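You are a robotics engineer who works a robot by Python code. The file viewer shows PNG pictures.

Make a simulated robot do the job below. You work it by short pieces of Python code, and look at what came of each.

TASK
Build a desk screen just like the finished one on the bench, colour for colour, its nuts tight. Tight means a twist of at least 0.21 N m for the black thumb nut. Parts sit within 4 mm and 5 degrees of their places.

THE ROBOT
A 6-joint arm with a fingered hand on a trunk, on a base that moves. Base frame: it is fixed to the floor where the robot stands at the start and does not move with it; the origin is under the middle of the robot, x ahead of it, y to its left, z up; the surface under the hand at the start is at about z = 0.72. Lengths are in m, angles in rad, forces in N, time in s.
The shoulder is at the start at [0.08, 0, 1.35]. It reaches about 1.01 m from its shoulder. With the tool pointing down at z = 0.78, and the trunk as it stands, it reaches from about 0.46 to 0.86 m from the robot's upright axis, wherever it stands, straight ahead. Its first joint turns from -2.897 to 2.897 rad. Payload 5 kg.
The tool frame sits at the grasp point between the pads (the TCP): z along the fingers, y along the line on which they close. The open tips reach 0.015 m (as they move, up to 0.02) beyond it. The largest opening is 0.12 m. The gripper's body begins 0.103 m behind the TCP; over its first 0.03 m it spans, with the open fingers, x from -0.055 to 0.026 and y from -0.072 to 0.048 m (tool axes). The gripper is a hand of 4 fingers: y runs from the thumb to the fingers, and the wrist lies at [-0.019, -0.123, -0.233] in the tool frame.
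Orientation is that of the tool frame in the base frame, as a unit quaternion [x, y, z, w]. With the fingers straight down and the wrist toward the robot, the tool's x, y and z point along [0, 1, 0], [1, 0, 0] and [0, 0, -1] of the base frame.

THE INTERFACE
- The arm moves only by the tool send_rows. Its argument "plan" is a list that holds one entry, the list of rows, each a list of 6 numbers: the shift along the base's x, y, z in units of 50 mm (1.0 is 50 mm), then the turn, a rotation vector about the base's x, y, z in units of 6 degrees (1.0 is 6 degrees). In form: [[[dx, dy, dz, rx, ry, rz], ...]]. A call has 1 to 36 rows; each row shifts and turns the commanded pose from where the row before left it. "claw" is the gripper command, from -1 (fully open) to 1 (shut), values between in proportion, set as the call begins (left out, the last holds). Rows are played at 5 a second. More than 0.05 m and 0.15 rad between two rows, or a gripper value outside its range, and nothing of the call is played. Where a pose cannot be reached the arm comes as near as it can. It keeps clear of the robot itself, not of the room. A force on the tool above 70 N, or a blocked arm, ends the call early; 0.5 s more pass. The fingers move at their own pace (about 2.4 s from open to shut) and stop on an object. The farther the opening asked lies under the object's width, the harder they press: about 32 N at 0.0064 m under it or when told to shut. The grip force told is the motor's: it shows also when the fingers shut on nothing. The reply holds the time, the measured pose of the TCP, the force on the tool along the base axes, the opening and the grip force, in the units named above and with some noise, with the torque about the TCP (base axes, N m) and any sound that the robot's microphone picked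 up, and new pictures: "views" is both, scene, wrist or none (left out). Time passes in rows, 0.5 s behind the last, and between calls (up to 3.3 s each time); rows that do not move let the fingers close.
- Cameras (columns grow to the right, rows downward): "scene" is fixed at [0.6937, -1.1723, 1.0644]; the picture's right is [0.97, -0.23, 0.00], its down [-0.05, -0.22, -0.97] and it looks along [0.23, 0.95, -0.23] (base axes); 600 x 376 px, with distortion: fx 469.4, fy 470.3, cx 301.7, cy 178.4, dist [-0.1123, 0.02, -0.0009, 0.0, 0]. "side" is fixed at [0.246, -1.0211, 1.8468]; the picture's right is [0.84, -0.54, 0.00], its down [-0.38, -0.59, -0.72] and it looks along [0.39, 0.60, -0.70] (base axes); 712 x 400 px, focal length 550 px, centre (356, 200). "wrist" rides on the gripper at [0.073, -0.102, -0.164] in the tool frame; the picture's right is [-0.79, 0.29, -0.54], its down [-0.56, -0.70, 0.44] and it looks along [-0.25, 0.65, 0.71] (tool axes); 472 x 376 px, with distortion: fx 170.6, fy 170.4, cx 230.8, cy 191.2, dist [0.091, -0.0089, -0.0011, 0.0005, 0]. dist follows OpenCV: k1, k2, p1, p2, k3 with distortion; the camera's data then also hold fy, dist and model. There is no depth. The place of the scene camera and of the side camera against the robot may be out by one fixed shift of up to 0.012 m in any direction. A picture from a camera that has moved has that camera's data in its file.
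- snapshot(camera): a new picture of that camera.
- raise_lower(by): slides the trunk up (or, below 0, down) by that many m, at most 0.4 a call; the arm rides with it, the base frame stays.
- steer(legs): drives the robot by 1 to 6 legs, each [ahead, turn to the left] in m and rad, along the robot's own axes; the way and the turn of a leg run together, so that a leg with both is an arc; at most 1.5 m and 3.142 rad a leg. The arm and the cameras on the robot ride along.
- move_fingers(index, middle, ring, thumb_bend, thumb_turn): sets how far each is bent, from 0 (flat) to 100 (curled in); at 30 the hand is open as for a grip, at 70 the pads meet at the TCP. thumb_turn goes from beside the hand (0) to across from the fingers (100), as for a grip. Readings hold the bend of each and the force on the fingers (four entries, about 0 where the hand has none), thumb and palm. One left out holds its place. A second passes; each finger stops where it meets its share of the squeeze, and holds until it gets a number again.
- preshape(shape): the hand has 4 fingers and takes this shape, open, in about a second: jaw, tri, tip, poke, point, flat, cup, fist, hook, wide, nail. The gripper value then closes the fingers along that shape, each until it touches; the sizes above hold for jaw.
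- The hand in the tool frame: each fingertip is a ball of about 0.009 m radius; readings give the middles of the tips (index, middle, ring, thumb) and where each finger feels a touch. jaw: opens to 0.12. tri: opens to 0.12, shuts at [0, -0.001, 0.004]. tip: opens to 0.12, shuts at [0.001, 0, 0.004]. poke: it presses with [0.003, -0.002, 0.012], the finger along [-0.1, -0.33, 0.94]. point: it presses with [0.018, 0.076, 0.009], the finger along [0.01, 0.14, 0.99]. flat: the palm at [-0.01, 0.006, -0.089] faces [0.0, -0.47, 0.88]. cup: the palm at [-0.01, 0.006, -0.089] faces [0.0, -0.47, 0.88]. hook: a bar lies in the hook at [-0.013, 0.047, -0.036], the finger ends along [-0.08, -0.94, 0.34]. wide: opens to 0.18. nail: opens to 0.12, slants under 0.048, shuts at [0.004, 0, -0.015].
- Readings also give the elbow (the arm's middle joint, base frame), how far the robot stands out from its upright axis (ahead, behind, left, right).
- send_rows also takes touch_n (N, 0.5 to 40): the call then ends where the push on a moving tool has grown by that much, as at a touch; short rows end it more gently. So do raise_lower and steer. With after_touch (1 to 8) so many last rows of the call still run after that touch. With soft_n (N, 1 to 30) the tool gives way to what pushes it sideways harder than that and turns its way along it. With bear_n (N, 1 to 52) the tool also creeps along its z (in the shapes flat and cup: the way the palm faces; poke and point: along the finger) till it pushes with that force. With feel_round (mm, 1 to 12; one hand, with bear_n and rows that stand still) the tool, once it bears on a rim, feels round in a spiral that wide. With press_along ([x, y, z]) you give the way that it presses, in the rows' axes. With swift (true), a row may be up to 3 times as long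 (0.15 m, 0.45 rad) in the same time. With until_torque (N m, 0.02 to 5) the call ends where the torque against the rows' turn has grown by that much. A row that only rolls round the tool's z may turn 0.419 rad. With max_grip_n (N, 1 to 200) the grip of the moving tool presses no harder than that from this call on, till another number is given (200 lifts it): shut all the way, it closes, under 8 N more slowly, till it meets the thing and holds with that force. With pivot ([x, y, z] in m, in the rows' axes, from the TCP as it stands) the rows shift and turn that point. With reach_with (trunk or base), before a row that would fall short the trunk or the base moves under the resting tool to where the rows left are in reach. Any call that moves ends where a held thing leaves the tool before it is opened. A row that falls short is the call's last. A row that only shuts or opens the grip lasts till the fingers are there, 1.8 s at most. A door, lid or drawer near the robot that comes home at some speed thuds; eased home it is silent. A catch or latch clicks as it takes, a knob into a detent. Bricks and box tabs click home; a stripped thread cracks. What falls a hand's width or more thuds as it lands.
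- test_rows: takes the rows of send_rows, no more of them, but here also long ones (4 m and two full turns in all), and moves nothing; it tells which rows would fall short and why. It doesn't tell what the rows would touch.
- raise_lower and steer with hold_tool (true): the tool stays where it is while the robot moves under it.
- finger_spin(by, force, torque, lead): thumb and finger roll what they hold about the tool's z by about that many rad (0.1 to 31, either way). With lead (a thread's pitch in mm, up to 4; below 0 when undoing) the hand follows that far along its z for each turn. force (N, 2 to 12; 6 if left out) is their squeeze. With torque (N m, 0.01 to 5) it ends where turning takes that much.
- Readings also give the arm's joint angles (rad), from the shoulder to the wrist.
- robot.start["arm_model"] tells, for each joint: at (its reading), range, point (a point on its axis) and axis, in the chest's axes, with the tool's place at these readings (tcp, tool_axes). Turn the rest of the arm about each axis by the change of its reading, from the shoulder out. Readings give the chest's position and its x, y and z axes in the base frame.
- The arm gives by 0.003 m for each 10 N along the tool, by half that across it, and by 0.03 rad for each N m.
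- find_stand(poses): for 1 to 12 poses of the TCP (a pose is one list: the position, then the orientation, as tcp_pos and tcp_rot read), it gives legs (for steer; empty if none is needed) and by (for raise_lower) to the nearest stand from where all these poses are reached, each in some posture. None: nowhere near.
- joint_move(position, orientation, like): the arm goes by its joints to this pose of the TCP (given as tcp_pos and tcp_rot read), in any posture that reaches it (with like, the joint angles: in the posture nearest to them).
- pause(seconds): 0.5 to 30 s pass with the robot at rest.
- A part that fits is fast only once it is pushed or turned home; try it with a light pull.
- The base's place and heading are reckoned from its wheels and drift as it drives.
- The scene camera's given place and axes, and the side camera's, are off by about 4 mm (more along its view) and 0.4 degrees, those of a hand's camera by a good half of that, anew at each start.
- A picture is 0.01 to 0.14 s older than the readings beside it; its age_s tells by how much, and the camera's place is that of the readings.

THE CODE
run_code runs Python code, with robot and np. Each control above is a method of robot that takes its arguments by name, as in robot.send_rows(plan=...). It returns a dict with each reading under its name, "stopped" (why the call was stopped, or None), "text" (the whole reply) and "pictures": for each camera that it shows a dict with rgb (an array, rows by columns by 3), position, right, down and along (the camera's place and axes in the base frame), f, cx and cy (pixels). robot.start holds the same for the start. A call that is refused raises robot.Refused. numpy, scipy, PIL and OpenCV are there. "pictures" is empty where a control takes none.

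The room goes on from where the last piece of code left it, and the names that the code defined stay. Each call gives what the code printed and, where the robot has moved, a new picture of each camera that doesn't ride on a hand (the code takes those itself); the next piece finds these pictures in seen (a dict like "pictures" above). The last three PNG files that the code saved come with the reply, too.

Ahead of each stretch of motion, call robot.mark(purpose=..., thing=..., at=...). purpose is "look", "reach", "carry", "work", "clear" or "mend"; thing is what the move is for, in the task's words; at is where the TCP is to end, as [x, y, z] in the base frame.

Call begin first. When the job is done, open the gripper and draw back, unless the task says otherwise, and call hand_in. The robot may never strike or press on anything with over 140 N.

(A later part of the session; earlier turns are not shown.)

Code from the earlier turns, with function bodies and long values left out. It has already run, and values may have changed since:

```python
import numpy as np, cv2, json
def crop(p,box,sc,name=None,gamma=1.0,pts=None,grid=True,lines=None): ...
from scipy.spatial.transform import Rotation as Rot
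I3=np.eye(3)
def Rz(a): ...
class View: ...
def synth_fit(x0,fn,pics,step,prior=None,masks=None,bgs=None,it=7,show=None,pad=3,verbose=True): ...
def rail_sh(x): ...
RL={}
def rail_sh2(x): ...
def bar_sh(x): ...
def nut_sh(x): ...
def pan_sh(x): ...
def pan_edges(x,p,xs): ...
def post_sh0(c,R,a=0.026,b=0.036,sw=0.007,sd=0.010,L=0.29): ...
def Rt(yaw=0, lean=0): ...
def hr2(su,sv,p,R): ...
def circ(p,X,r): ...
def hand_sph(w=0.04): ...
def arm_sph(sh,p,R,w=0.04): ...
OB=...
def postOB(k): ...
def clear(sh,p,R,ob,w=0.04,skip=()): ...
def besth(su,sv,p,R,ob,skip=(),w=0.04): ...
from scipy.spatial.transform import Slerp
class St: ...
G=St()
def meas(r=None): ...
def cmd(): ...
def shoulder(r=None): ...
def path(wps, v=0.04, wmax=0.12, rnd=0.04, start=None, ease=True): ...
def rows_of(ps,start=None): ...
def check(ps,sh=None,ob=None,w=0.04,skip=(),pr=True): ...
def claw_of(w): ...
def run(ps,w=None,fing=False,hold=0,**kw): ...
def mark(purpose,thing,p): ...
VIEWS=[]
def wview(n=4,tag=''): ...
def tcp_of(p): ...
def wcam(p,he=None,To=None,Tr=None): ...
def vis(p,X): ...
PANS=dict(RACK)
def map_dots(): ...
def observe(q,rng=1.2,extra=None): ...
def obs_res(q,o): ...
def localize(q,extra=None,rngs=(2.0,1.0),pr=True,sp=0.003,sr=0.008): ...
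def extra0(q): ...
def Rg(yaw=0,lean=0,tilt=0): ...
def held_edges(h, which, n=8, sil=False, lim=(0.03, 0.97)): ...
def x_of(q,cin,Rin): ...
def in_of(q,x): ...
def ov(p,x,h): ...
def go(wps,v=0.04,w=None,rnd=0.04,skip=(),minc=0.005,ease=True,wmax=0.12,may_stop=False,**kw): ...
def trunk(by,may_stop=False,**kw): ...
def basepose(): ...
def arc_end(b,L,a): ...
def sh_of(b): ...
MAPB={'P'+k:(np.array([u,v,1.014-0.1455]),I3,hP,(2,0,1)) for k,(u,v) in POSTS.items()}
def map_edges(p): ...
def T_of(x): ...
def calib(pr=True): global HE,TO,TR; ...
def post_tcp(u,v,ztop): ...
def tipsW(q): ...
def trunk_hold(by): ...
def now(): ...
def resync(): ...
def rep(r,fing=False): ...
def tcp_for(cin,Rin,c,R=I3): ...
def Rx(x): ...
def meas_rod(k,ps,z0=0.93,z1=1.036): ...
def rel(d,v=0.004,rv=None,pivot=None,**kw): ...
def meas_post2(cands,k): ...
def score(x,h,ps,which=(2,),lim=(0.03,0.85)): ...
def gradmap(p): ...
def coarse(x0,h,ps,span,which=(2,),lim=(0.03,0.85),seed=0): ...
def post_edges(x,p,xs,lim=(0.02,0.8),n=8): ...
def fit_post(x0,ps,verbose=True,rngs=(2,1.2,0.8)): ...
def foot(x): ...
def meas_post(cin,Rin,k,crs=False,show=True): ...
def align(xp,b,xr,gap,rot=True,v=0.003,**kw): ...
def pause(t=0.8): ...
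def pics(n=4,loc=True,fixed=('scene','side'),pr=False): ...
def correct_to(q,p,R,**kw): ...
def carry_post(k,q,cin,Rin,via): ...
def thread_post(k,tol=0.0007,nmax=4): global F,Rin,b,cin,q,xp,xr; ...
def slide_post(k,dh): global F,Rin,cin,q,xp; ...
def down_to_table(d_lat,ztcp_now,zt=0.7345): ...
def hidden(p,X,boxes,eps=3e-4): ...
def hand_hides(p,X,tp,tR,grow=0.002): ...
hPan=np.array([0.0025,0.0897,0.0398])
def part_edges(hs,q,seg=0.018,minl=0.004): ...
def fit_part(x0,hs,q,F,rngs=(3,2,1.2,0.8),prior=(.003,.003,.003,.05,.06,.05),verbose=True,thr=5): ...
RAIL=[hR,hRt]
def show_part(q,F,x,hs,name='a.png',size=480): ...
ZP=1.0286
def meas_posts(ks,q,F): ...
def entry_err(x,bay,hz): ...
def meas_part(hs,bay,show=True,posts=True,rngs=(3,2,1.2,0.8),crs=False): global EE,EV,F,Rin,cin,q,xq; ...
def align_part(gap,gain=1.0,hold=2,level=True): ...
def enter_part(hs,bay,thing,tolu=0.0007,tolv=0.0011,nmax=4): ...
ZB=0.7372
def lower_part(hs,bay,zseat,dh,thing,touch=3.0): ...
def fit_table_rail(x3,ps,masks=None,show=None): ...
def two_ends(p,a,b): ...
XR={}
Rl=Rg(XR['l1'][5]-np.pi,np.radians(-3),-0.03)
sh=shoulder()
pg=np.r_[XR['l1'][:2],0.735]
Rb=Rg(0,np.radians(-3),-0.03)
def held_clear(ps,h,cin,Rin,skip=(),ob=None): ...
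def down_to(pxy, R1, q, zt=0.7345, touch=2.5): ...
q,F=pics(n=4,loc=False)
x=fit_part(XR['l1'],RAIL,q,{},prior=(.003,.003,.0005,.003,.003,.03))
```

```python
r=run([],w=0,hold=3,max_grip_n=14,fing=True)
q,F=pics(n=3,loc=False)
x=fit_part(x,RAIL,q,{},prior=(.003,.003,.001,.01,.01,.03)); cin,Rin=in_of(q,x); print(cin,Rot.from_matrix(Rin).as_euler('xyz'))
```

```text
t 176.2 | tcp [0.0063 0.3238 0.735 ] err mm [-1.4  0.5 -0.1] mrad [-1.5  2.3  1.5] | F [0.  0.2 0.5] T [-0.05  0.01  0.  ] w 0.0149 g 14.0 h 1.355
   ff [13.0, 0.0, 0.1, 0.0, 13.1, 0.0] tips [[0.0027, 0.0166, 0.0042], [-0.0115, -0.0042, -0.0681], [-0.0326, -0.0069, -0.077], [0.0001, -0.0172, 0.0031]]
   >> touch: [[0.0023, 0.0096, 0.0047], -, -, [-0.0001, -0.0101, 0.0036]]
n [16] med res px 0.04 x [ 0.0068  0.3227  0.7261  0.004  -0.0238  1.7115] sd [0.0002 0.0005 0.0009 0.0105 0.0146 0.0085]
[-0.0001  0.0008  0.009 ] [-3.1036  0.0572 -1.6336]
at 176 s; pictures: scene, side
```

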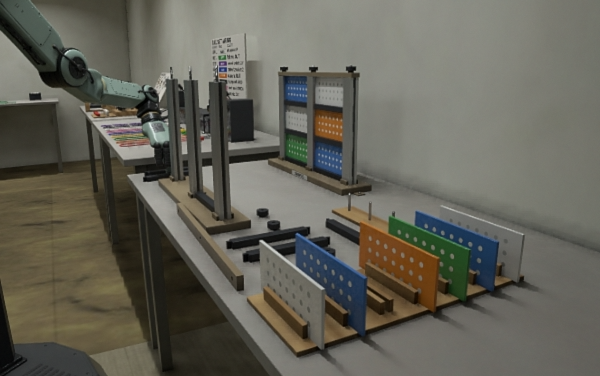

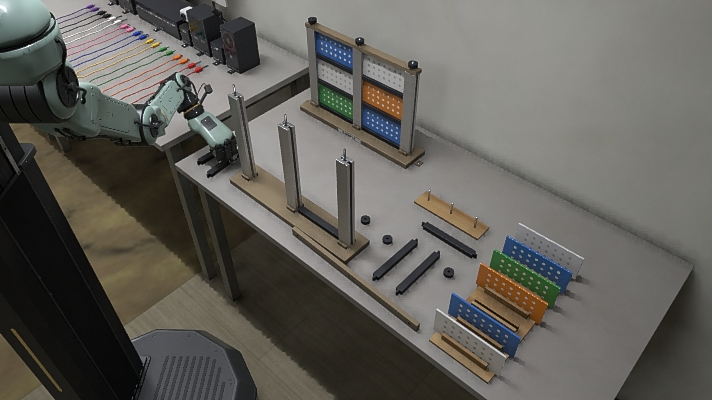

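```python
def canon(Rin): return Rin if Rin[1,0]>0 else Rin@Rz(np.pi)
Rin=canon(Rin)
pt,Rt_=tcp_for(cin,Rin,(0,0.1,ZP+0.0076+0.004)); print(pt,Rot.from_matrix(Rt_@Rt(0).T).as_rotvec())
mark('carry','rail',pt-[0,0,ZP+0.004-ZB])
trunk(0.2)
q,F=pics(n=4,pr=True); xq=fit_part(x_of(q,cin,Rin),RAIL,q,F); cin,Rin=in_of(q,xq); show_part(q,F,xq,RAIL,size=400); print(cin)
pt,Rt_=tcp_for(cin,Rin,(0,0.1,ZP+0.0076+0.004)); print(pt,Rot.from_matrix(Rt_@Rt(0).T).as_rotvec())
c,R=cmd()
for um,vm,zm,fr in((0.03,0.32,1.0,0.1),(0.05,0.32,1.0,0.2),(0.05,0.32,1.02,0.4)):
  for u2,v2,fr2 in((0.04,0.29,0.7),(0.06,0.29,0.8),(0.05,0.27,0.9)):
    sl=Slerp([0,1],Rot.from_matrix([R,Rt_]))
    wp=[(np.array([um,vm,zm]),sl(fr).as_matrix()),(np.array([u2,v2,1.095]),sl(fr2).as_matrix()),(np.r_[pt[0],pt[1]+0.01,1.095],Rt_),(pt,Rt_)]
    ps=path(wp,rnd=0.025); print(um,vm,zm,fr,u2,v2,fr2,held_clear(ps[:-4],np.array([0.0097,0.0893,0.0072]),cin,Rin),end=' '); check(ps,w=0.019)
```

```text
[-0.0013  0.0998  1.0491] [ 0.0397 -0.056  -0.0638]
t 179.3 | tcp [0.0064 0.3229 0.9336] err mm [-1.3 -0.4 -1.6] mrad [-0.9  2.4 -0.4] | F [-0.2  0.1 -0.6] T [-0.02 -0.03  0.02] w 0.0136 g 13.6 h 1.552
loc: dots 47 edges 96 shift mm [ 2.1 -0.4  2. ] rot mrad [-1.   1.1 -1. ] sd [0.3 0.3 0.7 0.8 0.9 0.5] med 0.42
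n [17, 19, 14] med res px 0.14 x [ 0.0091  0.3201  0.9254  0.0216  0.0035 -1.521 ] sd [0.0002 0.0003 0.0003 0.0109 0.0108 0.0042]
[0.0002 0.002  0.0105]
[-0.0025  0.0994  1.0505] [ 0.0411 -0.0528  0.0242]
0.03 0.32 1.0 0.1 0.04 0.29 0.7 (0.0115, 'rodL', 8) rows 17 clear 0.036 pL/26 at row 4; joint margin 0.13 at row 2
0.03 0.32 1.0 0.1 0.06 0.29 0.8 (0.0144, 'pL', 7) rows 19 clear 0.036 pL/26 at row 4; joint margin 0.13 at row 2
0.03 0.32 1.0 0.1 0.05 0.27 0.9 (0.0031, 'rodL', 9) rows 19 clear 0.030 pL/26 at row 4; joint margin 0.13 at row 2
0.05 0.32 1.0 0.2 0.04 0.29 0.7 (0.0109, 'rodL', 8) rows 17 clear 0.034 pL/25 at row 2; joint margin 0.20 at row 1
0.05 0.32 1.0 0.2 0.06 0.29 0.8 (0.0138, 'pL', 7) rows 18 clear 0.034 pL/25 at row 2; joint margin 0.20 at row 1
0.05 0.32 1.0 0.2 0.05 0.27 0.9 (0.0031, 'pL', 7) rows 19 clear 0.034 pL/25 at row 2; joint margin 0.20 at row 1
0.05 0.32 1.02 0.4 0.04 0.29 0.7 (0.0126, 'rodL', 8) rows 17 clear 0.031 pL/25 at row 3; joint margin 0.21 at row 1
0.05 0.32 1.02 0.4 0.06 0.29 0.8 (0.0127, 'pL', 7) rows 18 clear 0.032 pL/25 at row 3; joint margin 0.21 at row 1
0.05 0.32 1.02 0.4 0.05 0.27 0.9 (0.0082, 'pL', 7) rows 19 clear 0.031 pL/25 at row 3; joint margin 0.21 at row 1
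at 179 s; pictures: scene, side, a.png
```

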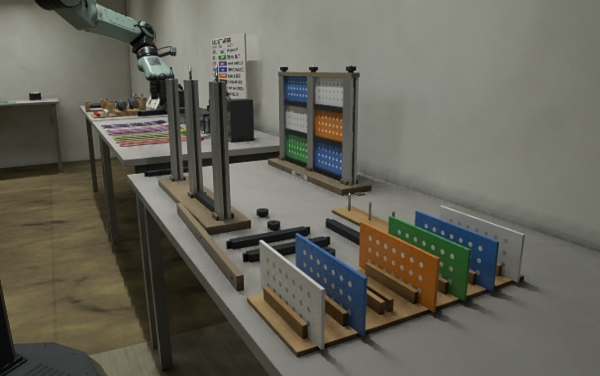

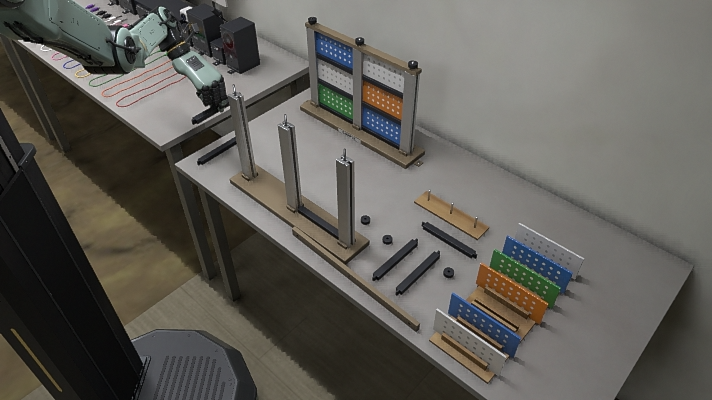

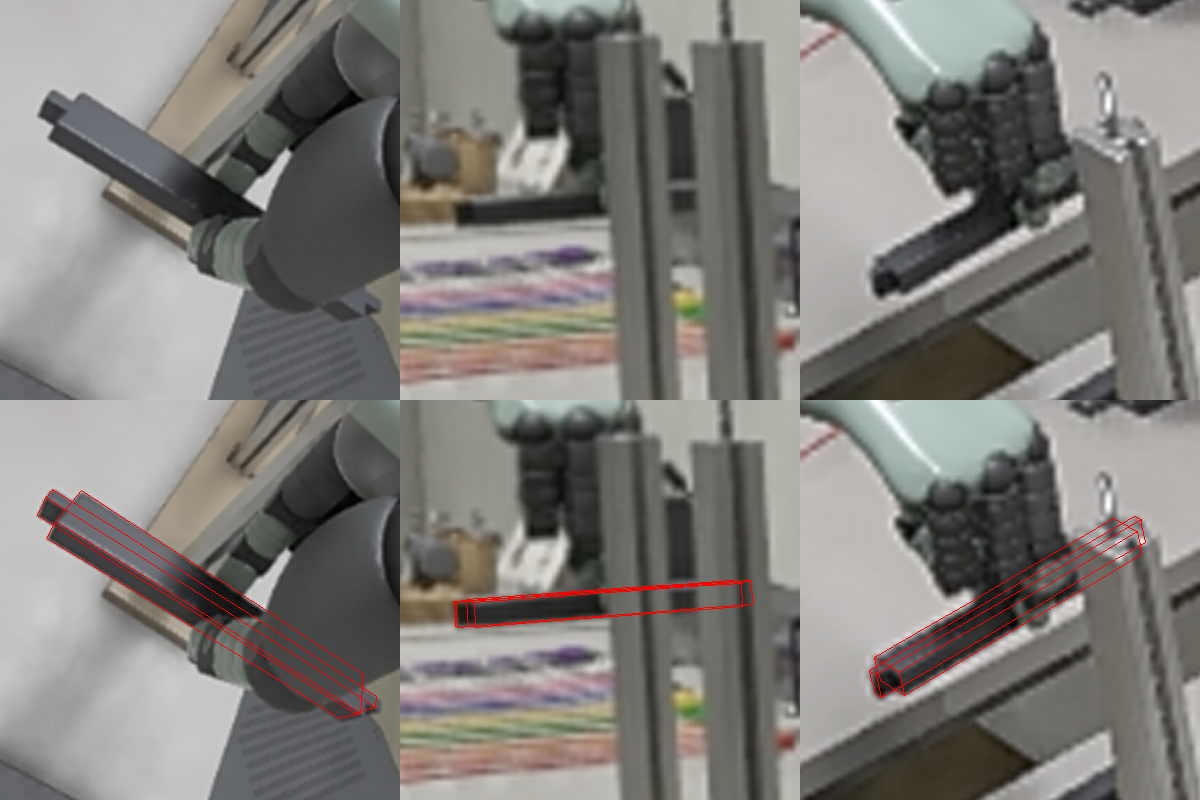

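```python
hRail=np.array([0.0097,0.0893,0.0072])
wp=[(np.array([0.04,0.33,1.03]),sl(0.25).as_matrix()),(np.array([0.035,0.315,1.098]),sl(0.65).as_matrix()),(np.r_[pt[0],pt[1]+0.005,1.098],Rt_),(pt+[-0.001,0,0],Rt_)]
ps=path(wp,rnd=0.022); hc=held_clear(ps[:-3],hRail,cin,Rin); print(hc,held_clear(ps,hRail,cin,Rin)); print(np.round([p for p,_ in ps][-6:],3))
assert hc[0]>0.009
go(wp,rnd=0.022,hold=1,fing=True)
meas_part(RAIL,'L',crs=True)
```

```text
(0.0208, 'rodL', 9) (0.005, 'pL', 16)
[[ 0.016  0.208  1.098]
 [ 0.009  0.17   1.098]
 [ 0.003  0.133  1.098]
 [-0.002  0.105  1.086]
 [-0.003  0.101  1.062]
 [-0.004  0.099  1.051]]
rows 17 clear 0.042 pL/25 at row 1; joint margin 0.16 at row 2
t 183.2 | tcp [-0.007   0.0949  1.0487] err mm [-3.5 -4.5 -1.8] mrad [-4.8  5.2 -4.2] | F [ 0.4  0.2 -0.7] T [-0.02 -0.03 -0.01] w 0.012 g 13.7 h 1.553
   ff [13.1, 0.0, 0.0, 0.1, 13.2, 0.0] tips [[0.0016, 0.0159, 0.0046], [-0.0111, -0.0027, -0.0689], [-0.0331, -0.0054, -0.0776], [0.0006, -0.0169, 0.0037]]
   >> touch: [[0.0023, 0.0108, 0.005], -, -, [-0.0009, -0.0093, 0.0042]]
n [18, 29, 22] med res px 0.12 x [-0.0045  0.0943  1.0389 -0.0216 -0.0125  0.0214] sd [0.0001 0.0003 0.0001 0.0024 0.0091 0.0022]
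ends (du,gap) mm [[-6.5, 1.2], [-1.9, 5.0]] dv -5.8 rot mrad [-22. -12.  21.] in hand [-0.0002  0.0019  0.0109] posts {'L': [-0.1, 0.0, 26.5], 'M': [-0.5, -0.3, 14.4]}
at 183 s; pictures: scene, side, a.png
```

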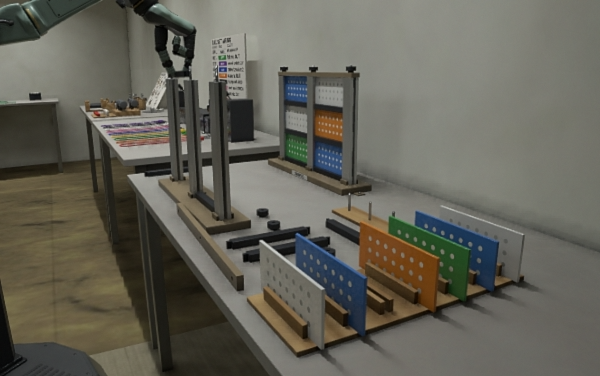

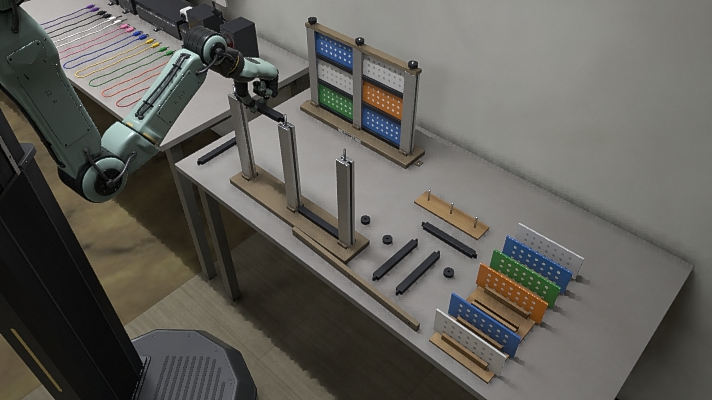

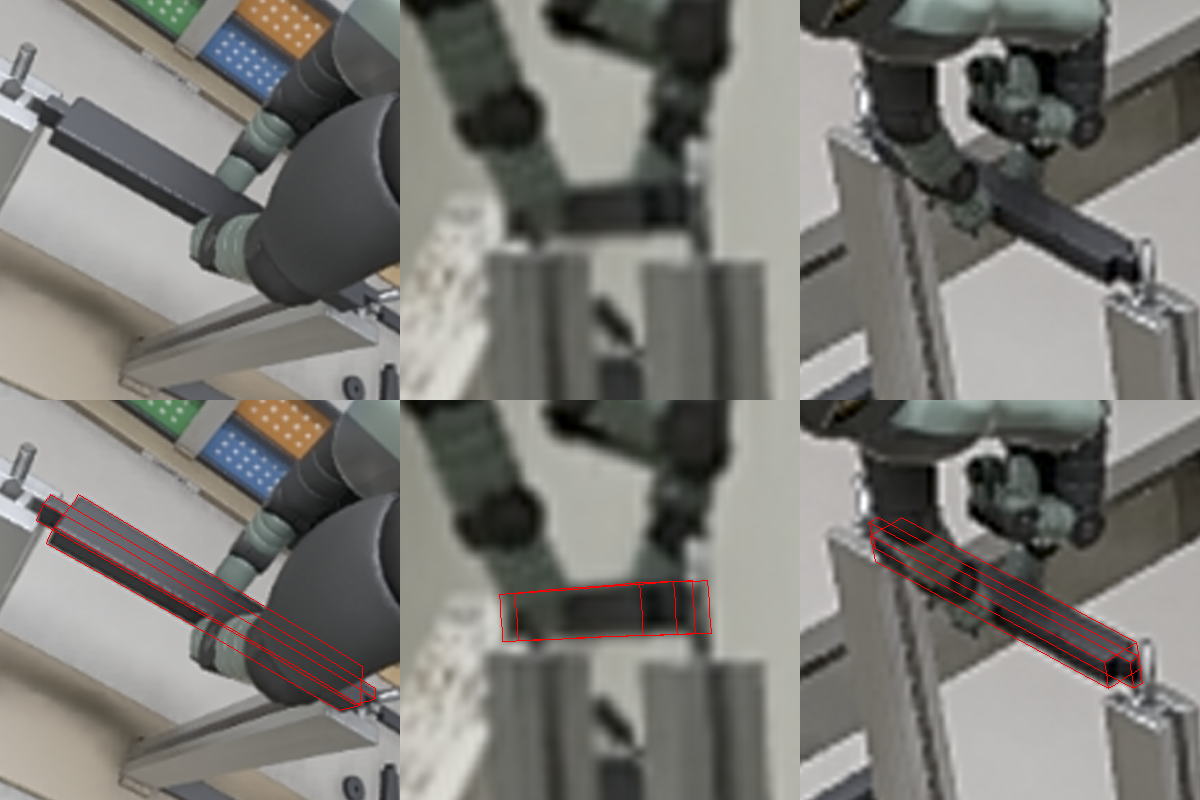

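```python
ok=enter_part(RAIL,'L','rail'); print(ok)
```

```text
rows 4 clear 0.050 pM/26 at row 0; joint margin 0.49 at row 0
t 184.5 | tcp [0.0002 0.103  1.0482] err mm [-0.5 -2.  -1. ] mrad [-4.   2.1  9.2] | F [ 0.1  0.4 -0.6] T [ 0.01 -0.   -0.  ] w 0.012 g 14.3 h 1.553
n [17, 20, 20] med res px 0.15 x [ 0.0006  0.1015  1.0397  0.001  -0.025  -0.001 ] sd [0.0002 0.0002 0.0003 0.005  0.0121 0.0038]
ends (du,gap) mm [[0.6, 4.0], [1.4, 3.8]] dv 1.6 rot mrad [  1. -25.  -1.] in hand [-0.0001  0.0014  0.0104] posts {'L': [-0.1, 0.0, 26.5], 'M': [-0.5, -0.3, 14.4]}
rows 2 clear 0.049 pM/26 at row 1; joint margin 0.50 at row 0
t 185.5 | tcp [-0.0009  0.1016  1.0461] err mm [-0.8 -2.1 -1.1] mrad [-3.   2.1  2. ] | F [ 0.3 -0.6 -0.2] T [ 0.02 -0.01  0.01] w 0.012 g 14.0 h 1.553
n [16, 15, 20] med res px 0.12 x [ 0.0001  0.0999  1.0379  0.0097 -0.0212 -0.0029] sd [0.0002 0.0002 0.0003 0.0054 0.0113 0.0039]
ends (du,gap) mm [[0.2, 3.0], [0.7, 1.3]] dv 0.1 rot mrad [ 10. -21.  -3.] in hand [-0.0001  0.0014  0.0102] posts {'L': [-0.1, 0.0, 26.5], 'M': [-0.5, -0.3, 14.4]}
t 186.9 | tcp [-0.0005  0.1017  1.0418] err mm [-0.2 -1.9  1.6] mrad [-4.3  3.8  2.3] | F [-0.  -0.1 -0.5] T [-0.03  0.01  0.01] w 0.012 g 14.0 h 1.553
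n [15, 14, 19] med res px 0.12 x [ 0.001   0.1003  1.0313  0.0102 -0.0161 -0.0022] sd [0.0002 0.0002 0.0002 0.0037 0.011  0.0037]
ends (du,gap) mm [[1.0, -3.6], [1.6, -5.4]] dv 0.5 rot mrad [ 10. -16.  -2.] in hand [-0.0002  0.0014  0.0105] posts {'L': [-0.1, 0.0, 26.5], 'M': [-0.5, -0.3, 14.4]}
True
at 187 s; pictures: scene, side, a.png
```

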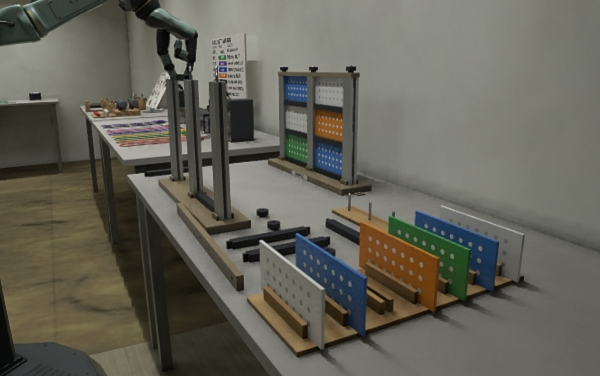

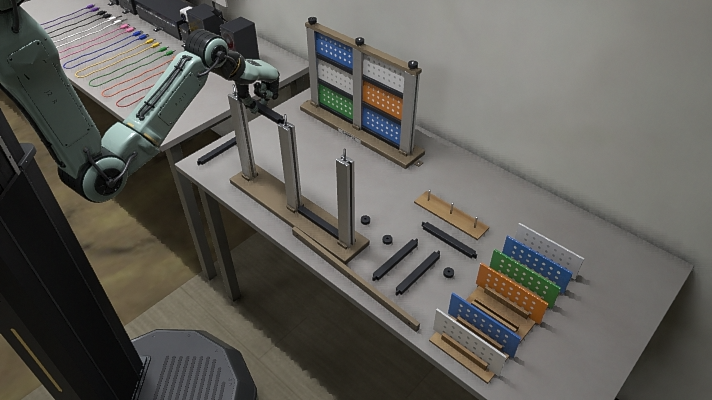

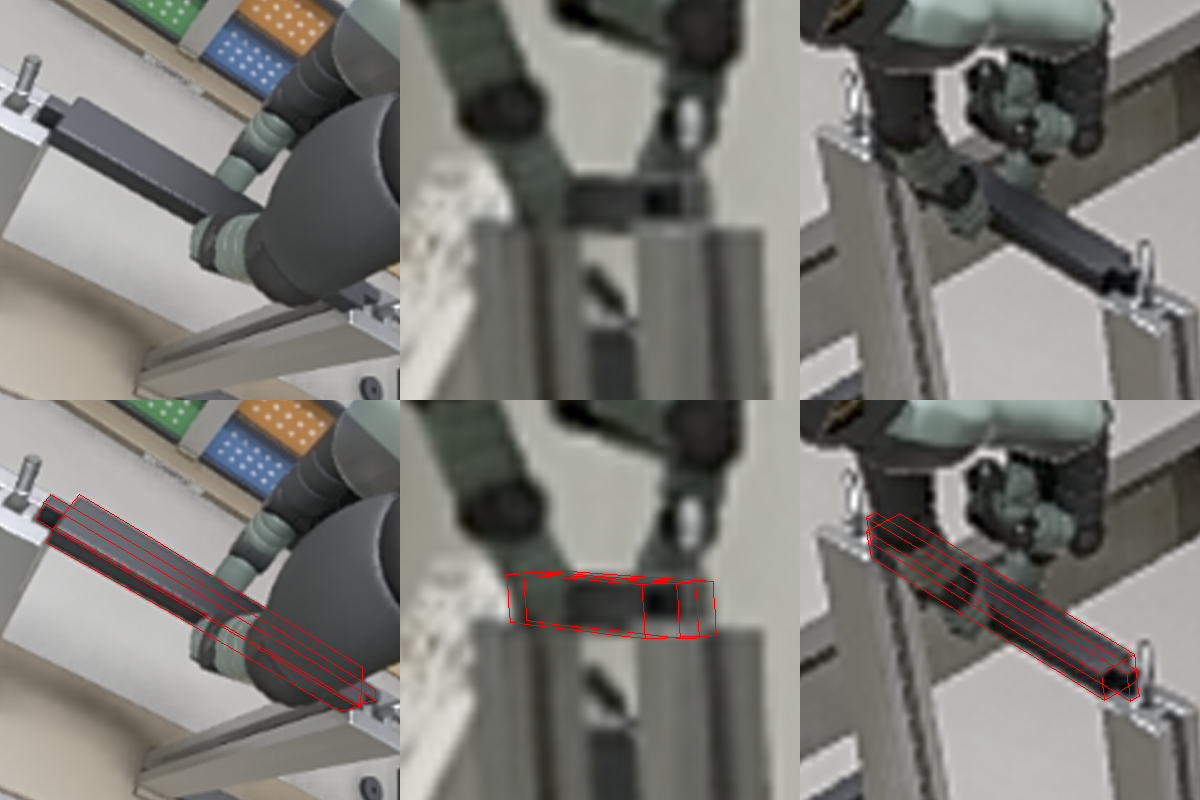

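```python
lower_part(RAIL,'L',ZB,0.262,'rail')
```

```text
clear 0.017844093030358905 arm part 0.012921169119511366
rows 3 clear 0.038 pM/26 at row 2; joint margin 0.52 at row 0
t 187.8 | tcp [-0.0028  0.1004  1.0278] err mm [-1.1 -2.7  0.5] mrad [-2.7  3.8  1.5] | F [0.5 0.5 0.2] T [ 0.01 -0.    0.03] w 0.012 g 14.1 h 1.553
t 191.5 | tcp [-0.0031  0.0998  0.7657] err mm [-1.4 -3.3  0.4] mrad [-4.1  1.5  0.9] | F [ 0.  -0.3 -0.5] T [ 0.02  0.03 -0.  ] w 0.0134 g 14.0 h 1.295
n [10, 10, 10] med res px 0.11 x [-0.001   0.1003  0.7571 -0.0087 -0.0052 -0.0146] sd [0.001  0.0003 0.0013 0.0177 0.0223 0.0114]
ends (du,gap) mm [[-0.0, -279.4], [-1.6, -277.9]] dv 0.4 rot mrad [ -9.  -5. -15.] in hand [0.0004 0.0017 0.0107] posts {'L': [-0.1, 0.0, 26.5], 'M': [-0.5, -0.3, 14.4]}
t 193.0 | tcp [-0.0011  0.0988  0.7549] err mm [0. 0. 0.] mrad [0. 0. 0.] | F [-0.5  0.2 -0.2] T [-0.01 -0.01 -0.03] w 0.0135 g 13.9 h 1.295
   ff [13.2, 0.0, 0.0, 0.0, 13.7, 0.0] tips [[0.0016, 0.0159, 0.0046], [-0.0111, -0.0027, -0.0689], [-0.0331, -0.0054, -0.0776], [-0.0004, -0.0172, 0.003]]
   >> touch: [[0.0022, 0.0097, 0.0044], -, -, [-0.0002, -0.0098, 0.0038]]
   >> stopped in row 5: the force on the tool changed by as much as was asked; the commanded pose now lies on the row's line, as far along as the tool got
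n [14, 9, 11] med res px 0.08 x [-0.0003  0.0989  0.7458  0.0171  0.0002  0.0151] sd [0.0006 0.0002 0.0009 0.0181 0.0121 0.0127]
ends (du,gap) mm [[-1.8, -288.5], [1.7, -291.5]] dv -0.8 rot mrad [17.  0. 15.] in hand [-0.0003  0.0013  0.0103] posts {'L': [-0.1, 0.0, 26.5], 'M': [-0.5, -0.3, 14.4]}
bottom 0.7385890856593396 seat 0.7372
at 193 s; pictures: scene, side, a.png
```

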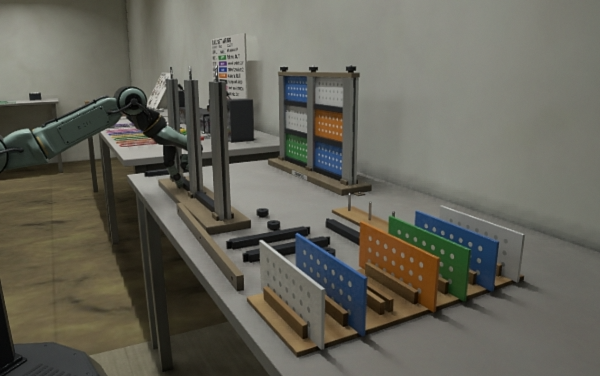

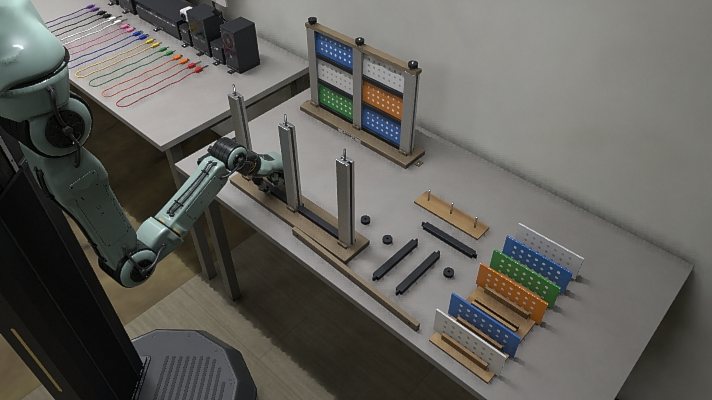

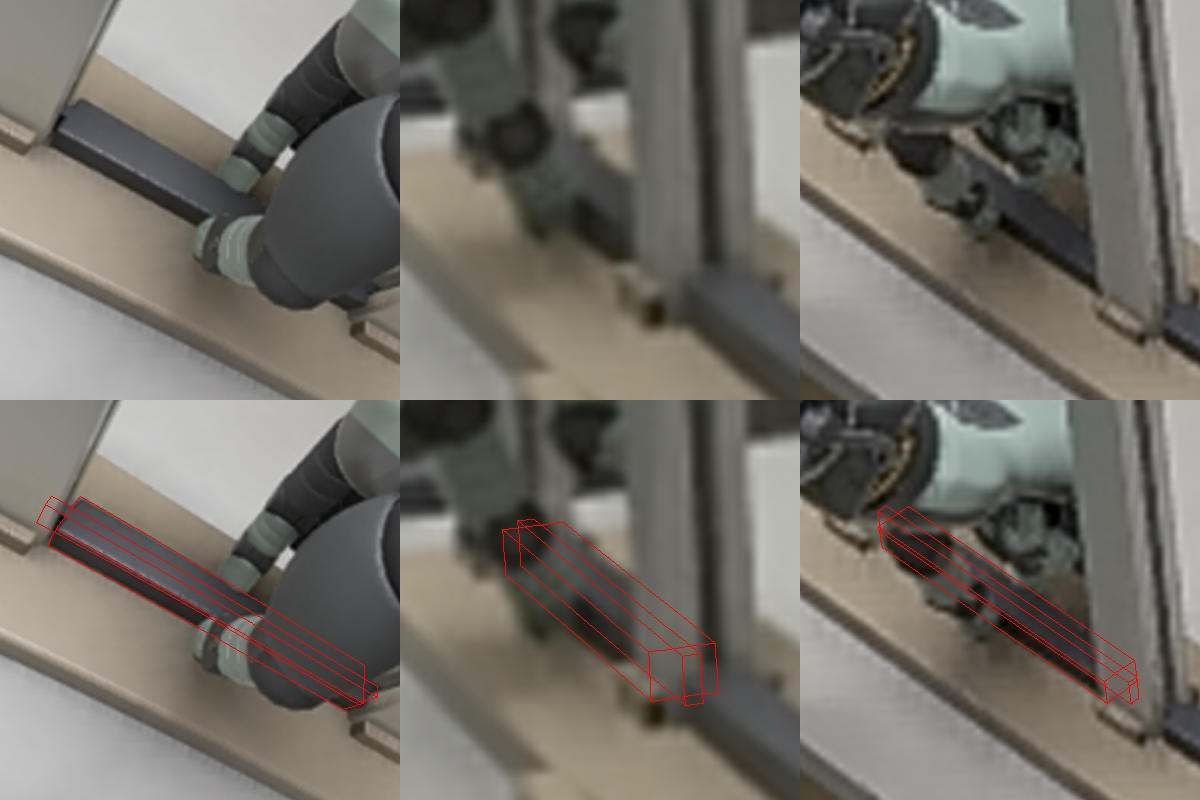

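```python
MAPB['rL0']=(np.array([0,0.1,0.7444]),I3,RAIL[0],())
sh=shoulder(); c,R=cmd()
pg=np.array([0.0083,-0.6185,0.806-0.010])
for h in(1.12,1.16,1.2,1.24,1.29):
    print(h,[ (l,)+tuple(np.round(clear(np.r_[sh[:2],h],pg,Rg(0,np.radians(l),0),OB,0.03,skip=('pan1',))[:2],3)) for l in(0,5,10,15,20)])
print()
for h in(1.16,1.2,1.24,1.295):
  for z in(0.80,0.83,0.86):
    Rp=Rg(0,np.radians(15),0)
    wp=[(c+[0,0,0.045],R),(np.array([-0.095,0.09,z]),R),(np.array([-0.095,-0.25,z]),Rg(0,np.radians(5),0)),(np.r_[-0.01,-0.55,0.87],Rp),(pg+[0,0,0.04],Rp)]
    print(h,z,end=' '); check(path(wp),sh=np.r_[sh[:2],h],w=0.034)
```

```text
1.12 [(0, np.int64(-1), np.int64(-1)), (5, np.int64(-1), np.int64(-1)), (10, np.float64(0.093), np.float64(0.124)), (15, np.float64(0.09), np.float64(0.211)), (20, np.float64(0.087), np.float64(0.269))]
1.16 [(0, np.int64(-1), np.int64(-1)), (5, np.int64(-1), np.int64(-1)), (10, np.int64(-1), np.int64(-1)), (15, np.float64(0.09), np.float64(0.183)), (20, np.float64(0.087), np.float64(0.247))]
1.2 [(0, np.int64(-1), np.int64(-1)), (5, np.int64(-1), np.int64(-1)), (10, np.int64(-1), np.int64(-1)), (15, np.float64(0.09), np.float64(0.138)), (20, np.float64(0.087), np.float64(0.213))]
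1.24 [(0, np.int64(-1), np.int64(-1)), (5, np.int64(-1), np.int64(-1)), (10, np.int64(-1), np.int64(-1)), (15, np.int64(-1), np.int64(-1)), (20, np.float64(0.087), np.float64(0.164))]
1.29 [(0, np.int64(-1), np.int64(-1)), (5, np.int64(-1), np.int64(-1)), (10, np.int64(-1), np.int64(-1)), (15, np.int64(-1), np.int64(-1)), (20, np.int64(-1), np.int64(-1))]

1.16 0.8 rows 24 clear 0.012 pM/8 at row 1; joint margin 0.00 at row 4
1.16 0.83 rows 24 clear 0.013 pM/8 at row 1; joint margin -0.06 at row 8
1.16 0.86 rows 24 clear 0.012 pM/8 at row 2; joint margin -0.17 at row 7
1.2 0.8 rows 24 clear 0.012 pM/8 at row 1; joint margin 0.06 at row 4
1.2 0.83 rows 24 clear 0.013 pM/8 at row 1; joint margin 0.02 at row 4
1.2 0.86 rows 24 clear 0.012 pM/8 at row 2; joint margin -0.02 at row 9
1.24 0.8 rows 24 clear 0.012 pM/8 at row 1; joint margin 0.13 at row 4
1.24 0.83 rows 24 clear 0.013 pM/8 at row 1; joint margin 0.08 at row 4
1.24 0.86 rows 24 clear 0.012 pM/8 at row 2; joint margin 0.03 at row 5
1.295 0.8 rows 24 clear -1.000 far at row 23; joint margin -1.00 at row 23
1.295 0.83 rows 24 clear -1.000 far at row 23; joint margin -1.00 at row 23
1.295 0.86 rows 24 clear -1.000 far at row 23; joint margin -1.00 at row 23
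at 193 s; pictures: none, as the robot has not moved
```

```python
for l in(12,15,17,20):
    Rp=Rg(0,np.radians(l),0)
    for off in(0,0.01):
        print(l,off,[ (h,round(clear(np.r_[sh[:2],h],pg+[0,off,-0.003],Rp,OB,0.03,skip=('pan1',))[1],2)) for h in(1.18,1.2,1.22,1.24,1.26)],
          'bay',min((round(clear(np.r_[sh[:2],z+0.46],np.array([0,-0.1+off,z]),Rp,OB,0.03)[0],4),z) for z in np.arange(0.818,1.1,0.02)))
Rp=Rg(0,np.radians(18),0)
for h in(1.35,1.4,1.45,1.5):
    print(h,clear(np.r_[sh[:2],h],np.array([0,-0.1,1.10]),Rp,OB,0.01),clear(np.r_[sh[:2],h],np.array([-0.04,-0.1,1.11]),Rp,OB,0.01),clear(np.r_[sh[:2],h],np.array([0,-0.1,1.14]),Rp,OB,0.01))
for h in(1.2,1.23,1.26,1.3):
    print(h,clear(np.r_[sh[:2],h],np.array([0,-0.1,0.818]),Rp,OB,0.03))
```

```text
12 0 [(1.18, np.float64(0.09)), (1.2, -1), (1.22, -1), (1.24, -1), (1.26, -1)] bay (np.float64(0.029), np.float64(0.818))
12 0.01 [(1.18, np.float64(0.15)), (1.2, np.float64(0.12)), (1.22, np.float64(0.08)), (1.24, -1), (1.26, -1)] bay (np.float64(0.019), np.float64(0.818))
15 0 [(1.18, np.float64(0.16)), (1.2, np.float64(0.13)), (1.22, np.float64(0.1)), (1.24, -1), (1.26, -1)] bay (np.float64(0.0234), np.float64(0.818))
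15 0.01 [(1.18, np.float64(0.2)), (1.2, np.float64(0.18)), (1.22, np.float64(0.15)), (1.24, np.float64(0.12)), (1.26, -1)] bay (np.float64(0.0134), np.float64(0.818))
17 0 [(1.18, np.float64(0.19)), (1.2, np.float64(0.17)), (1.22, np.float64(0.14)), (1.24, np.float64(0.1)), (1.26, -1)] bay (np.float64(0.0198), np.float64(0.818))
17 0.01 [(1.18, np.float64(0.23)), (1.2, np.float64(0.21)), (1.22, np.float64(0.18)), (1.24, np.float64(0.16)), (1.26, np.float64(0.12))] bay (np.float64(0.0098), np.float64(0.818))
20 0 [(1.18, np.float64(0.23)), (1.2, np.float64(0.21)), (1.22, np.float64(0.19)), (1.24, np.float64(0.16)), (1.26, np.float64(0.12))] bay (np.float64(0.0144), np.float64(0.818))
20 0.01 [(1.18, np.float64(0.26)), (1.2, np.float64(0.24)), (1.22, np.float64(0.22)), (1.24, np.float64(0.2)), (1.26, np.float64(0.17))] bay (np.float64(0.0044), np.float64(0.818))
1.35 (np.float64(0.08862662263425579), np.float64(-0.1204868605024001), 'rodR/26') (np.float64(0.09189021357014733), np.float64(-0.22623275425123657), 'rodM/20') (np.float64(0.11593559331471727), np.float64(-0.22643246894953073), 'rodM/20')
1.4 (np.float64(0.08862662263425579), np.float64(0.0224271742020401), 'rodR/26') (np.float64(0.09189021357014733), np.float64(-0.0688079688171146), 'rodM/20') (np.float64(0.11593559331471727), np.float64(-0.09270215318168207), 'rodM/20')
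1.45 (np.float64(0.08862662263425579), np.float64(0.17233932029419474), 'rodR/26') (np.float64(0.09189021357014733), np.float64(0.09634757096497082), 'rodM/20') (np.float64(0.11593559331471727), np.float64(0.05200466162693784), 'rodM/20')
1.5 (np.float64(0.08862662263425579), np.float64(0.32483929688890756), 'rodR/26') (np.float64(0.09189021357014733), np.float64(0.2444514167895102), 'rodM/20') (np.float64(0.11593559331471727), np.float64(0.20275422168618618), 'rodM/20')
1.2 (np.float64(0.017977418434464047), np.float64(0.2698716142303159), 'pM/13')
1.23 (np.float64(0.017977418434464047), np.float64(0.3614416672026215), 'pM/13')
1.26 (np.float64(0.017977418434464047), np.float64(0.4323172598417466), 'pM/13')
1.3 (np.float64(0.017977418434464047), np.float64(0.5028934428481548), 'pM/13')
at 193 s; pictures: none, as the robot has not moved
```

```python
Rp=Rg(0,np.radians(17),0); pg=np.array([0.0083,-0.6155,0.793])
pe=np.array([-0.115,0.095,0.805])
wp1=[(c+[0,0,0.004],R),(c+[0,0,0.045],R),(pe,Rg(0,0,0))]
wp2=[(np.array([-0.115,-0.22,0.83]),Rg(0,np.radians(6),0)),(np.array([-0.03,-0.5,0.91]),Rp),(pg+[0,0,0.12],Rp)]
check(path(wp1,rnd=0.02),w=0.034); check(path(wp2,start=wp1[-1]),w=0.12)
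```

```text
rows 6 clear 0.013 pM/7 at row 0; joint margin 0.20 at row 5
rows 21 clear 0.012 pR/20 at row 8; joint margin 0.19 at row 1
at 193 s; pictures: none, as the robot has not moved
```

```python
mark('clear','rail',pe)
run([],w=0.034,hold=2)
go(wp1,rnd=0.02)
mark('reach','blue panel',pg)
rep(robot.preshape(shape='tri'),True)
go(wp2,w=0.026,max_grip_n=200,fing=True)
q,F=pics(n=4,pr=True)
xp=np.array([0.0083,-0.6185,0.7663,0,0,0]); MB=MAPB.pop('pan1')
xp=fit_part(xp,[hPan],q,F,prior=(.002,.002,.0005,.003,.03,.02)); show_part(q,F,xp,[hPan],size=400)
print(q['tp'],tipsW(q))
```

```text
t 194.9 | tcp [-0.0013  0.0987  0.7551] err mm [-0.2 -0.1  0.2] mrad [0.1 0.4 0.5] | F [-0.1 -0.   0.7] T [0.   0.05 0.01] w 0.0386 g 0.0 h 1.295
rows 6 clear 0.013 pM/7 at row 0; joint margin 0.20 at row 5
t 196.6 | tcp [-0.1152  0.0958  0.8036] err mm [-0.2  0.8 -1.4] mrad [-0.8 -2.5 -2.1] | F [-0.8 -0.8 -0.2] T [-0.   -0.04  0.  ] w 0.0358 g 0.0 h 1.295
t 197.5 | tcp [-0.1146  0.0973  0.8032] err mm [ 0.4  2.3 -1.8] mrad [-0.1 -3.2 -2.5] | F [ 0.1 -0.4  0.5] T [-0.03 -0.   -0.05] w 0.11 g 0.1 h 1.295
   ff [0.0, 0.1, 0.0, 0.0, 0.0, 0.0] tips [[0.0098, 0.0684, 0.0039], [-0.012, 0.0636, 0.0046], [-0.0336, -0.008, -0.0656], [0.0007, -0.0699, 0.0021]]
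rows 21 clear 0.035 pR/19 at row 9; joint margin 0.19 at row 1
t 202.5 | tcp [ 0.0073 -0.614   0.913 ] err mm [-1.   1.5 -0. ] mrad [ 5.8 -2.   3.7] | F [ 0.2  0.6 -0.5] T [ 0.    0.01 -0.  ] w 0.0257 g 0.0 h 1.295
   ff [0.0, 0.0, 0.0, 0.0, 0.0, 0.0] tips [[0.0114, 0.0226, 0.0039], [-0.0109, 0.0221, 0.0047], [-0.0327, -0.0083, -0.0649], [-0.0003, -0.0234, 0.0042]]
loc: dots 71 edges 55 shift mm [-0.  -0.7  0.4] rot mrad [-0.5 -1.5 -3.3] sd [0.3 0.4 0.4 1.1 1.1 0.7] med 0.4
n [23, 28, 32] med res px 0.1 x [ 0.0089 -0.6176  0.766   0.     -0.0057 -0.0011] sd [0.0001 0.0002 0.0002 0.0019 0.003  0.0016]
[ 0.0071 -0.6151  0.9135] [[ 0.0297 -0.6053  0.9066]
 [ 0.0292 -0.6269  0.9122]
 [-0.0015 -0.6278  0.9851]
 [-0.0163 -0.6166  0.9095]]
at 202 s; pictures: scene, side, a.png
```

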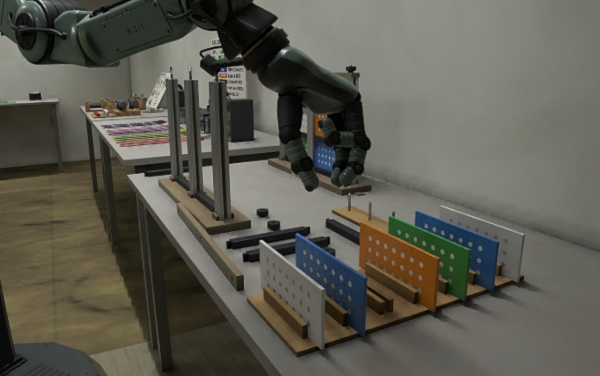

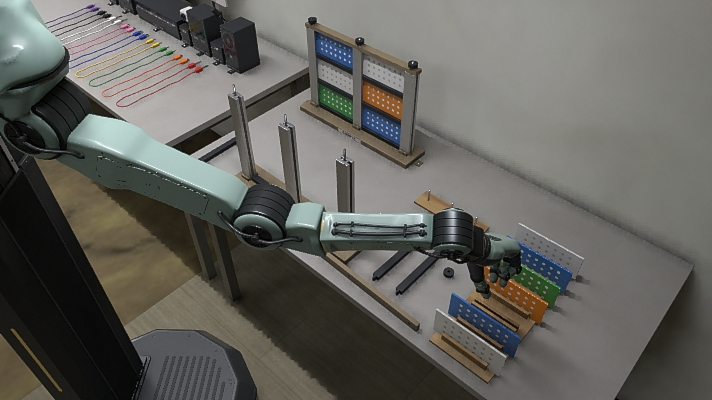

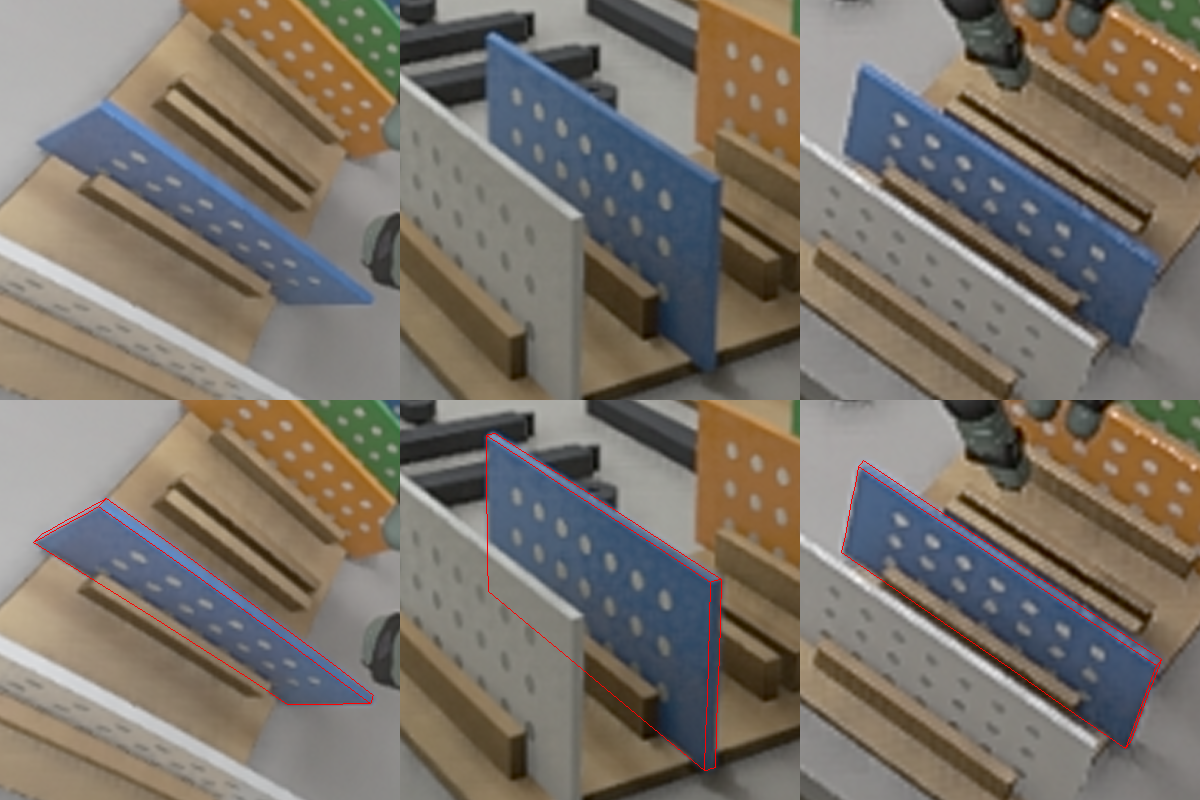

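```python
OB.pop('pan1'); PANS.pop(1)
sh=shoulder(); print(clear(sh-[0,0,0.09],pg,Rp,OB,0.026))
trunk(-0.09)
q,F=pics(n=3,pr=True); T_=tipsW(q); um=((T_[0,0]+T_[1,0])/2+T_[3,0])/2
d=np.array([xp[0]-um,xp[1]+0.001-T_[3,1],0.793-q['tp'][2]]); print(d)
c,R=cmd(); go([(c+[d[0],d[1],-0.008],R),(c+d,R)],v=0.012,rnd=0.005)
r=run([],w=0,hold=3,max_grip_n=16,fing=True)
q,F=pics(n=4,pr=True); xq=fit_part(xp,[hPan],q,F); cin,Rin=in_of(q,xq); show_part(q,F,xq,[hPan],size=400); print(cin,tipsW(q))
```

```text
(np.float64(0.08636080782595401), np.float64(0.17655269006018803), 'pan0/13')
t 204.1 | tcp [ 0.0071 -0.6146  0.8246] err mm [-1.1  1.   1.6] mrad [ 3.3 -4.3  4.2] | F [-0.3  0.3 -0.8] T [-0.01 -0.01 -0.01] w 0.0257 g 0.1 h 1.204
loc: dots 27 edges 40 shift mm [ 0.1 -0.8  0.3] rot mrad [ 1.5 -1.  -2.8] sd [0.2 0.4 0.3 1.1 1.  0.9] med 0.51
[ 0.0024  0.0004 -0.0318]
rows 5 clear 0.086 pan0/13 at row 4; joint margin 0.16 at row 4
t 205.4 | tcp [ 0.0104 -0.6141  0.7928] err mm [-0.3  1.   1.5] mrad [ 3.5 -5.5  2.8] | F [-0.1  0.2  0. ] T [ 0.01 -0.   -0.01] w 0.0257 g 0.0 h 1.204
t 207.5 | tcp [ 0.0104 -0.6142  0.7926] err mm [-0.3  0.9  1.4] mrad [ 3.4 -5.8  2.7] | F [0.  0.2 0.3] T [ 0.01  0.01 -0.02] w 0.0016 g 15.8 h 1.204
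   ff [7.6, 7.6, 0.0, 0.0, 14.7, 0.0] tips [[0.0127, 0.0068, 0.0052], [-0.0107, 0.0087, 0.0037], [-0.0328, -0.0065, -0.0744], [0.0011, -0.0108, 0.0028]]
   >> touch: [[0.0119, 0.0008, 0.0042], [-0.0112, 0.0013, 0.0038], -, [-0.0003, -0.0044, 0.0026]]
loc: dots 23 edges 37 shift mm [-0.8 -0.8 -0.2] rot mrad [ 1.1  0.6 -1.5] sd [0.2 0.3 0.2 0.9 0.8 0.9] med 0.57
n [14, 19, 19] med res px 0.16 x [ 0.0087 -0.6171  0.7669  0.0118 -0.0015  0.0003] sd [0.0002 0.0001 0.0003 0.0039 0.0036 0.0028]
[ 0.0053 -0.0007  0.0249] [[ 0.0161 -0.6043  0.7836]
 [ 0.018  -0.6263  0.7918]
 [ 0.0024 -0.6249  0.8729]
 [-0.0015 -0.6147  0.7892]]
at 208 s; pictures: scene, side, a.png
```

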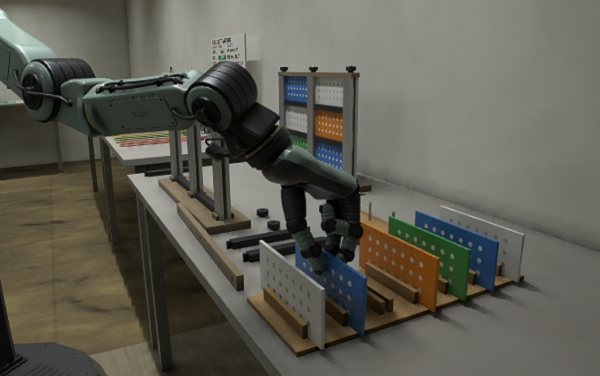

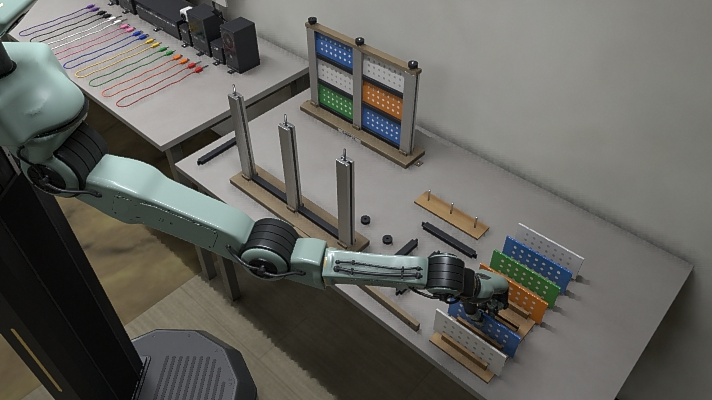

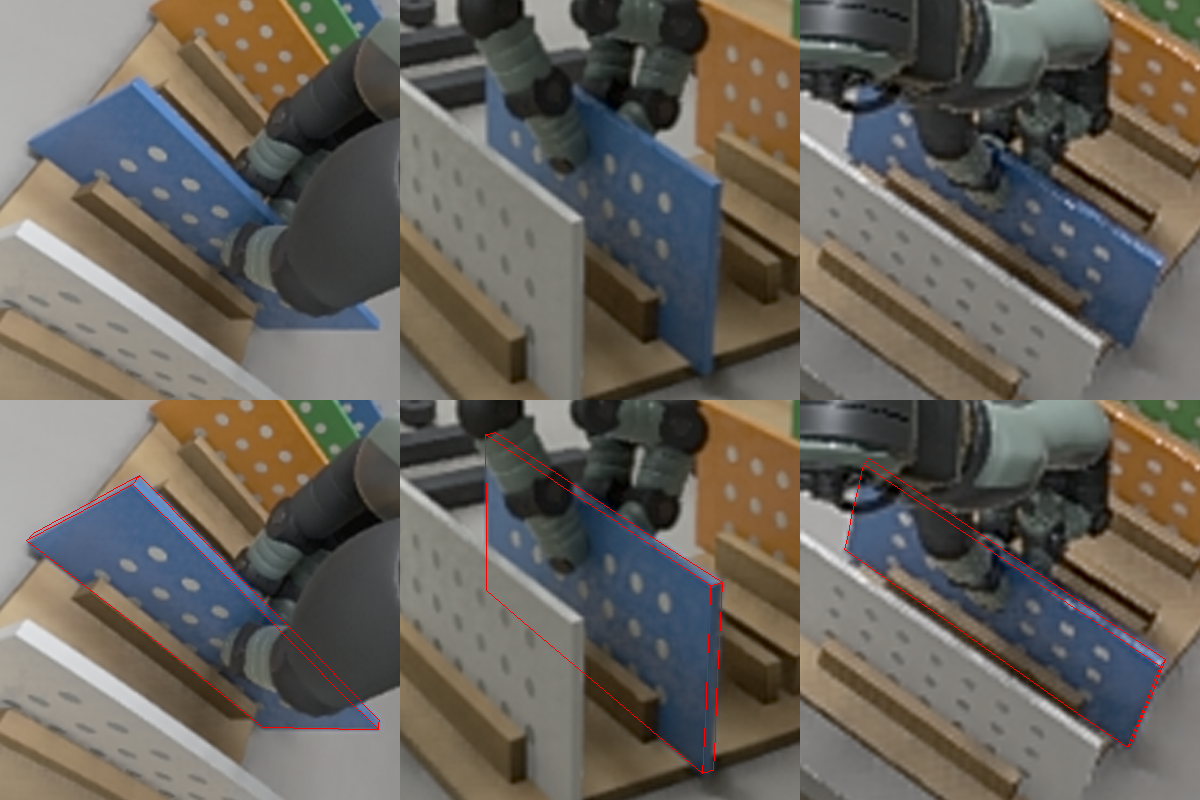

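```python
pt,Rt_=tcp_for(cin,Rin,(0,-0.1,0.7516+0.0398)); mark('carry','blue panel',pt)
trunk(0.30)
q,F=pics(n=4,pr=True); x0=x_of(q,cin,Rin)
x0,_=coarse(x0,hPan,[q]+list(F.values()),[0.005,0.002,0.002,0.04,0.12,0.08],which=(0,1,2),lim=(0.05,0.95))
xq=fit_part(x0,[hPan],q,F); cin,Rin=in_of(q,xq); show_part(q,F,xq,[hPan],size=400); print(cin,G.r['fingertips'],G.r['finger forces'])
```

```text
t 211.6 | tcp [ 0.0108 -0.6137  1.0917] err mm [0.1 1.3 0.5] mrad [ 2.  -3.1  1.6] | F [ 0.8 -0.4  0.1] T [ 0.    0.01 -0.  ] w 0.0016 g 15.9 h 1.504
loc: dots 27 edges 52 shift mm [-0.7 -1.3  1.5] rot mrad [ 1.2  0.3 -0.8] sd [0.6 1.  0.6 1.9 1.5 0.8] med 0.62
n [14, 27, 32] med res px 0.18 x [ 0.0086 -0.6171  1.0652  0.0045  0.0095 -0.007 ] sd [0.0001 0.0001 0.0001 0.0022 0.004  0.0017]
[ 0.006  -0.0015  0.0272] [[0.0127, 0.0068, 0.0052], [-0.0107, 0.0087, 0.0037], [-0.0332, -0.0046, -0.078], [0.0011, -0.0108, 0.0028]] [7.3, 7.4, 0.1, 0.1, 14.7, 0.1]
at 212 s; pictures: scene, side, a.png
```

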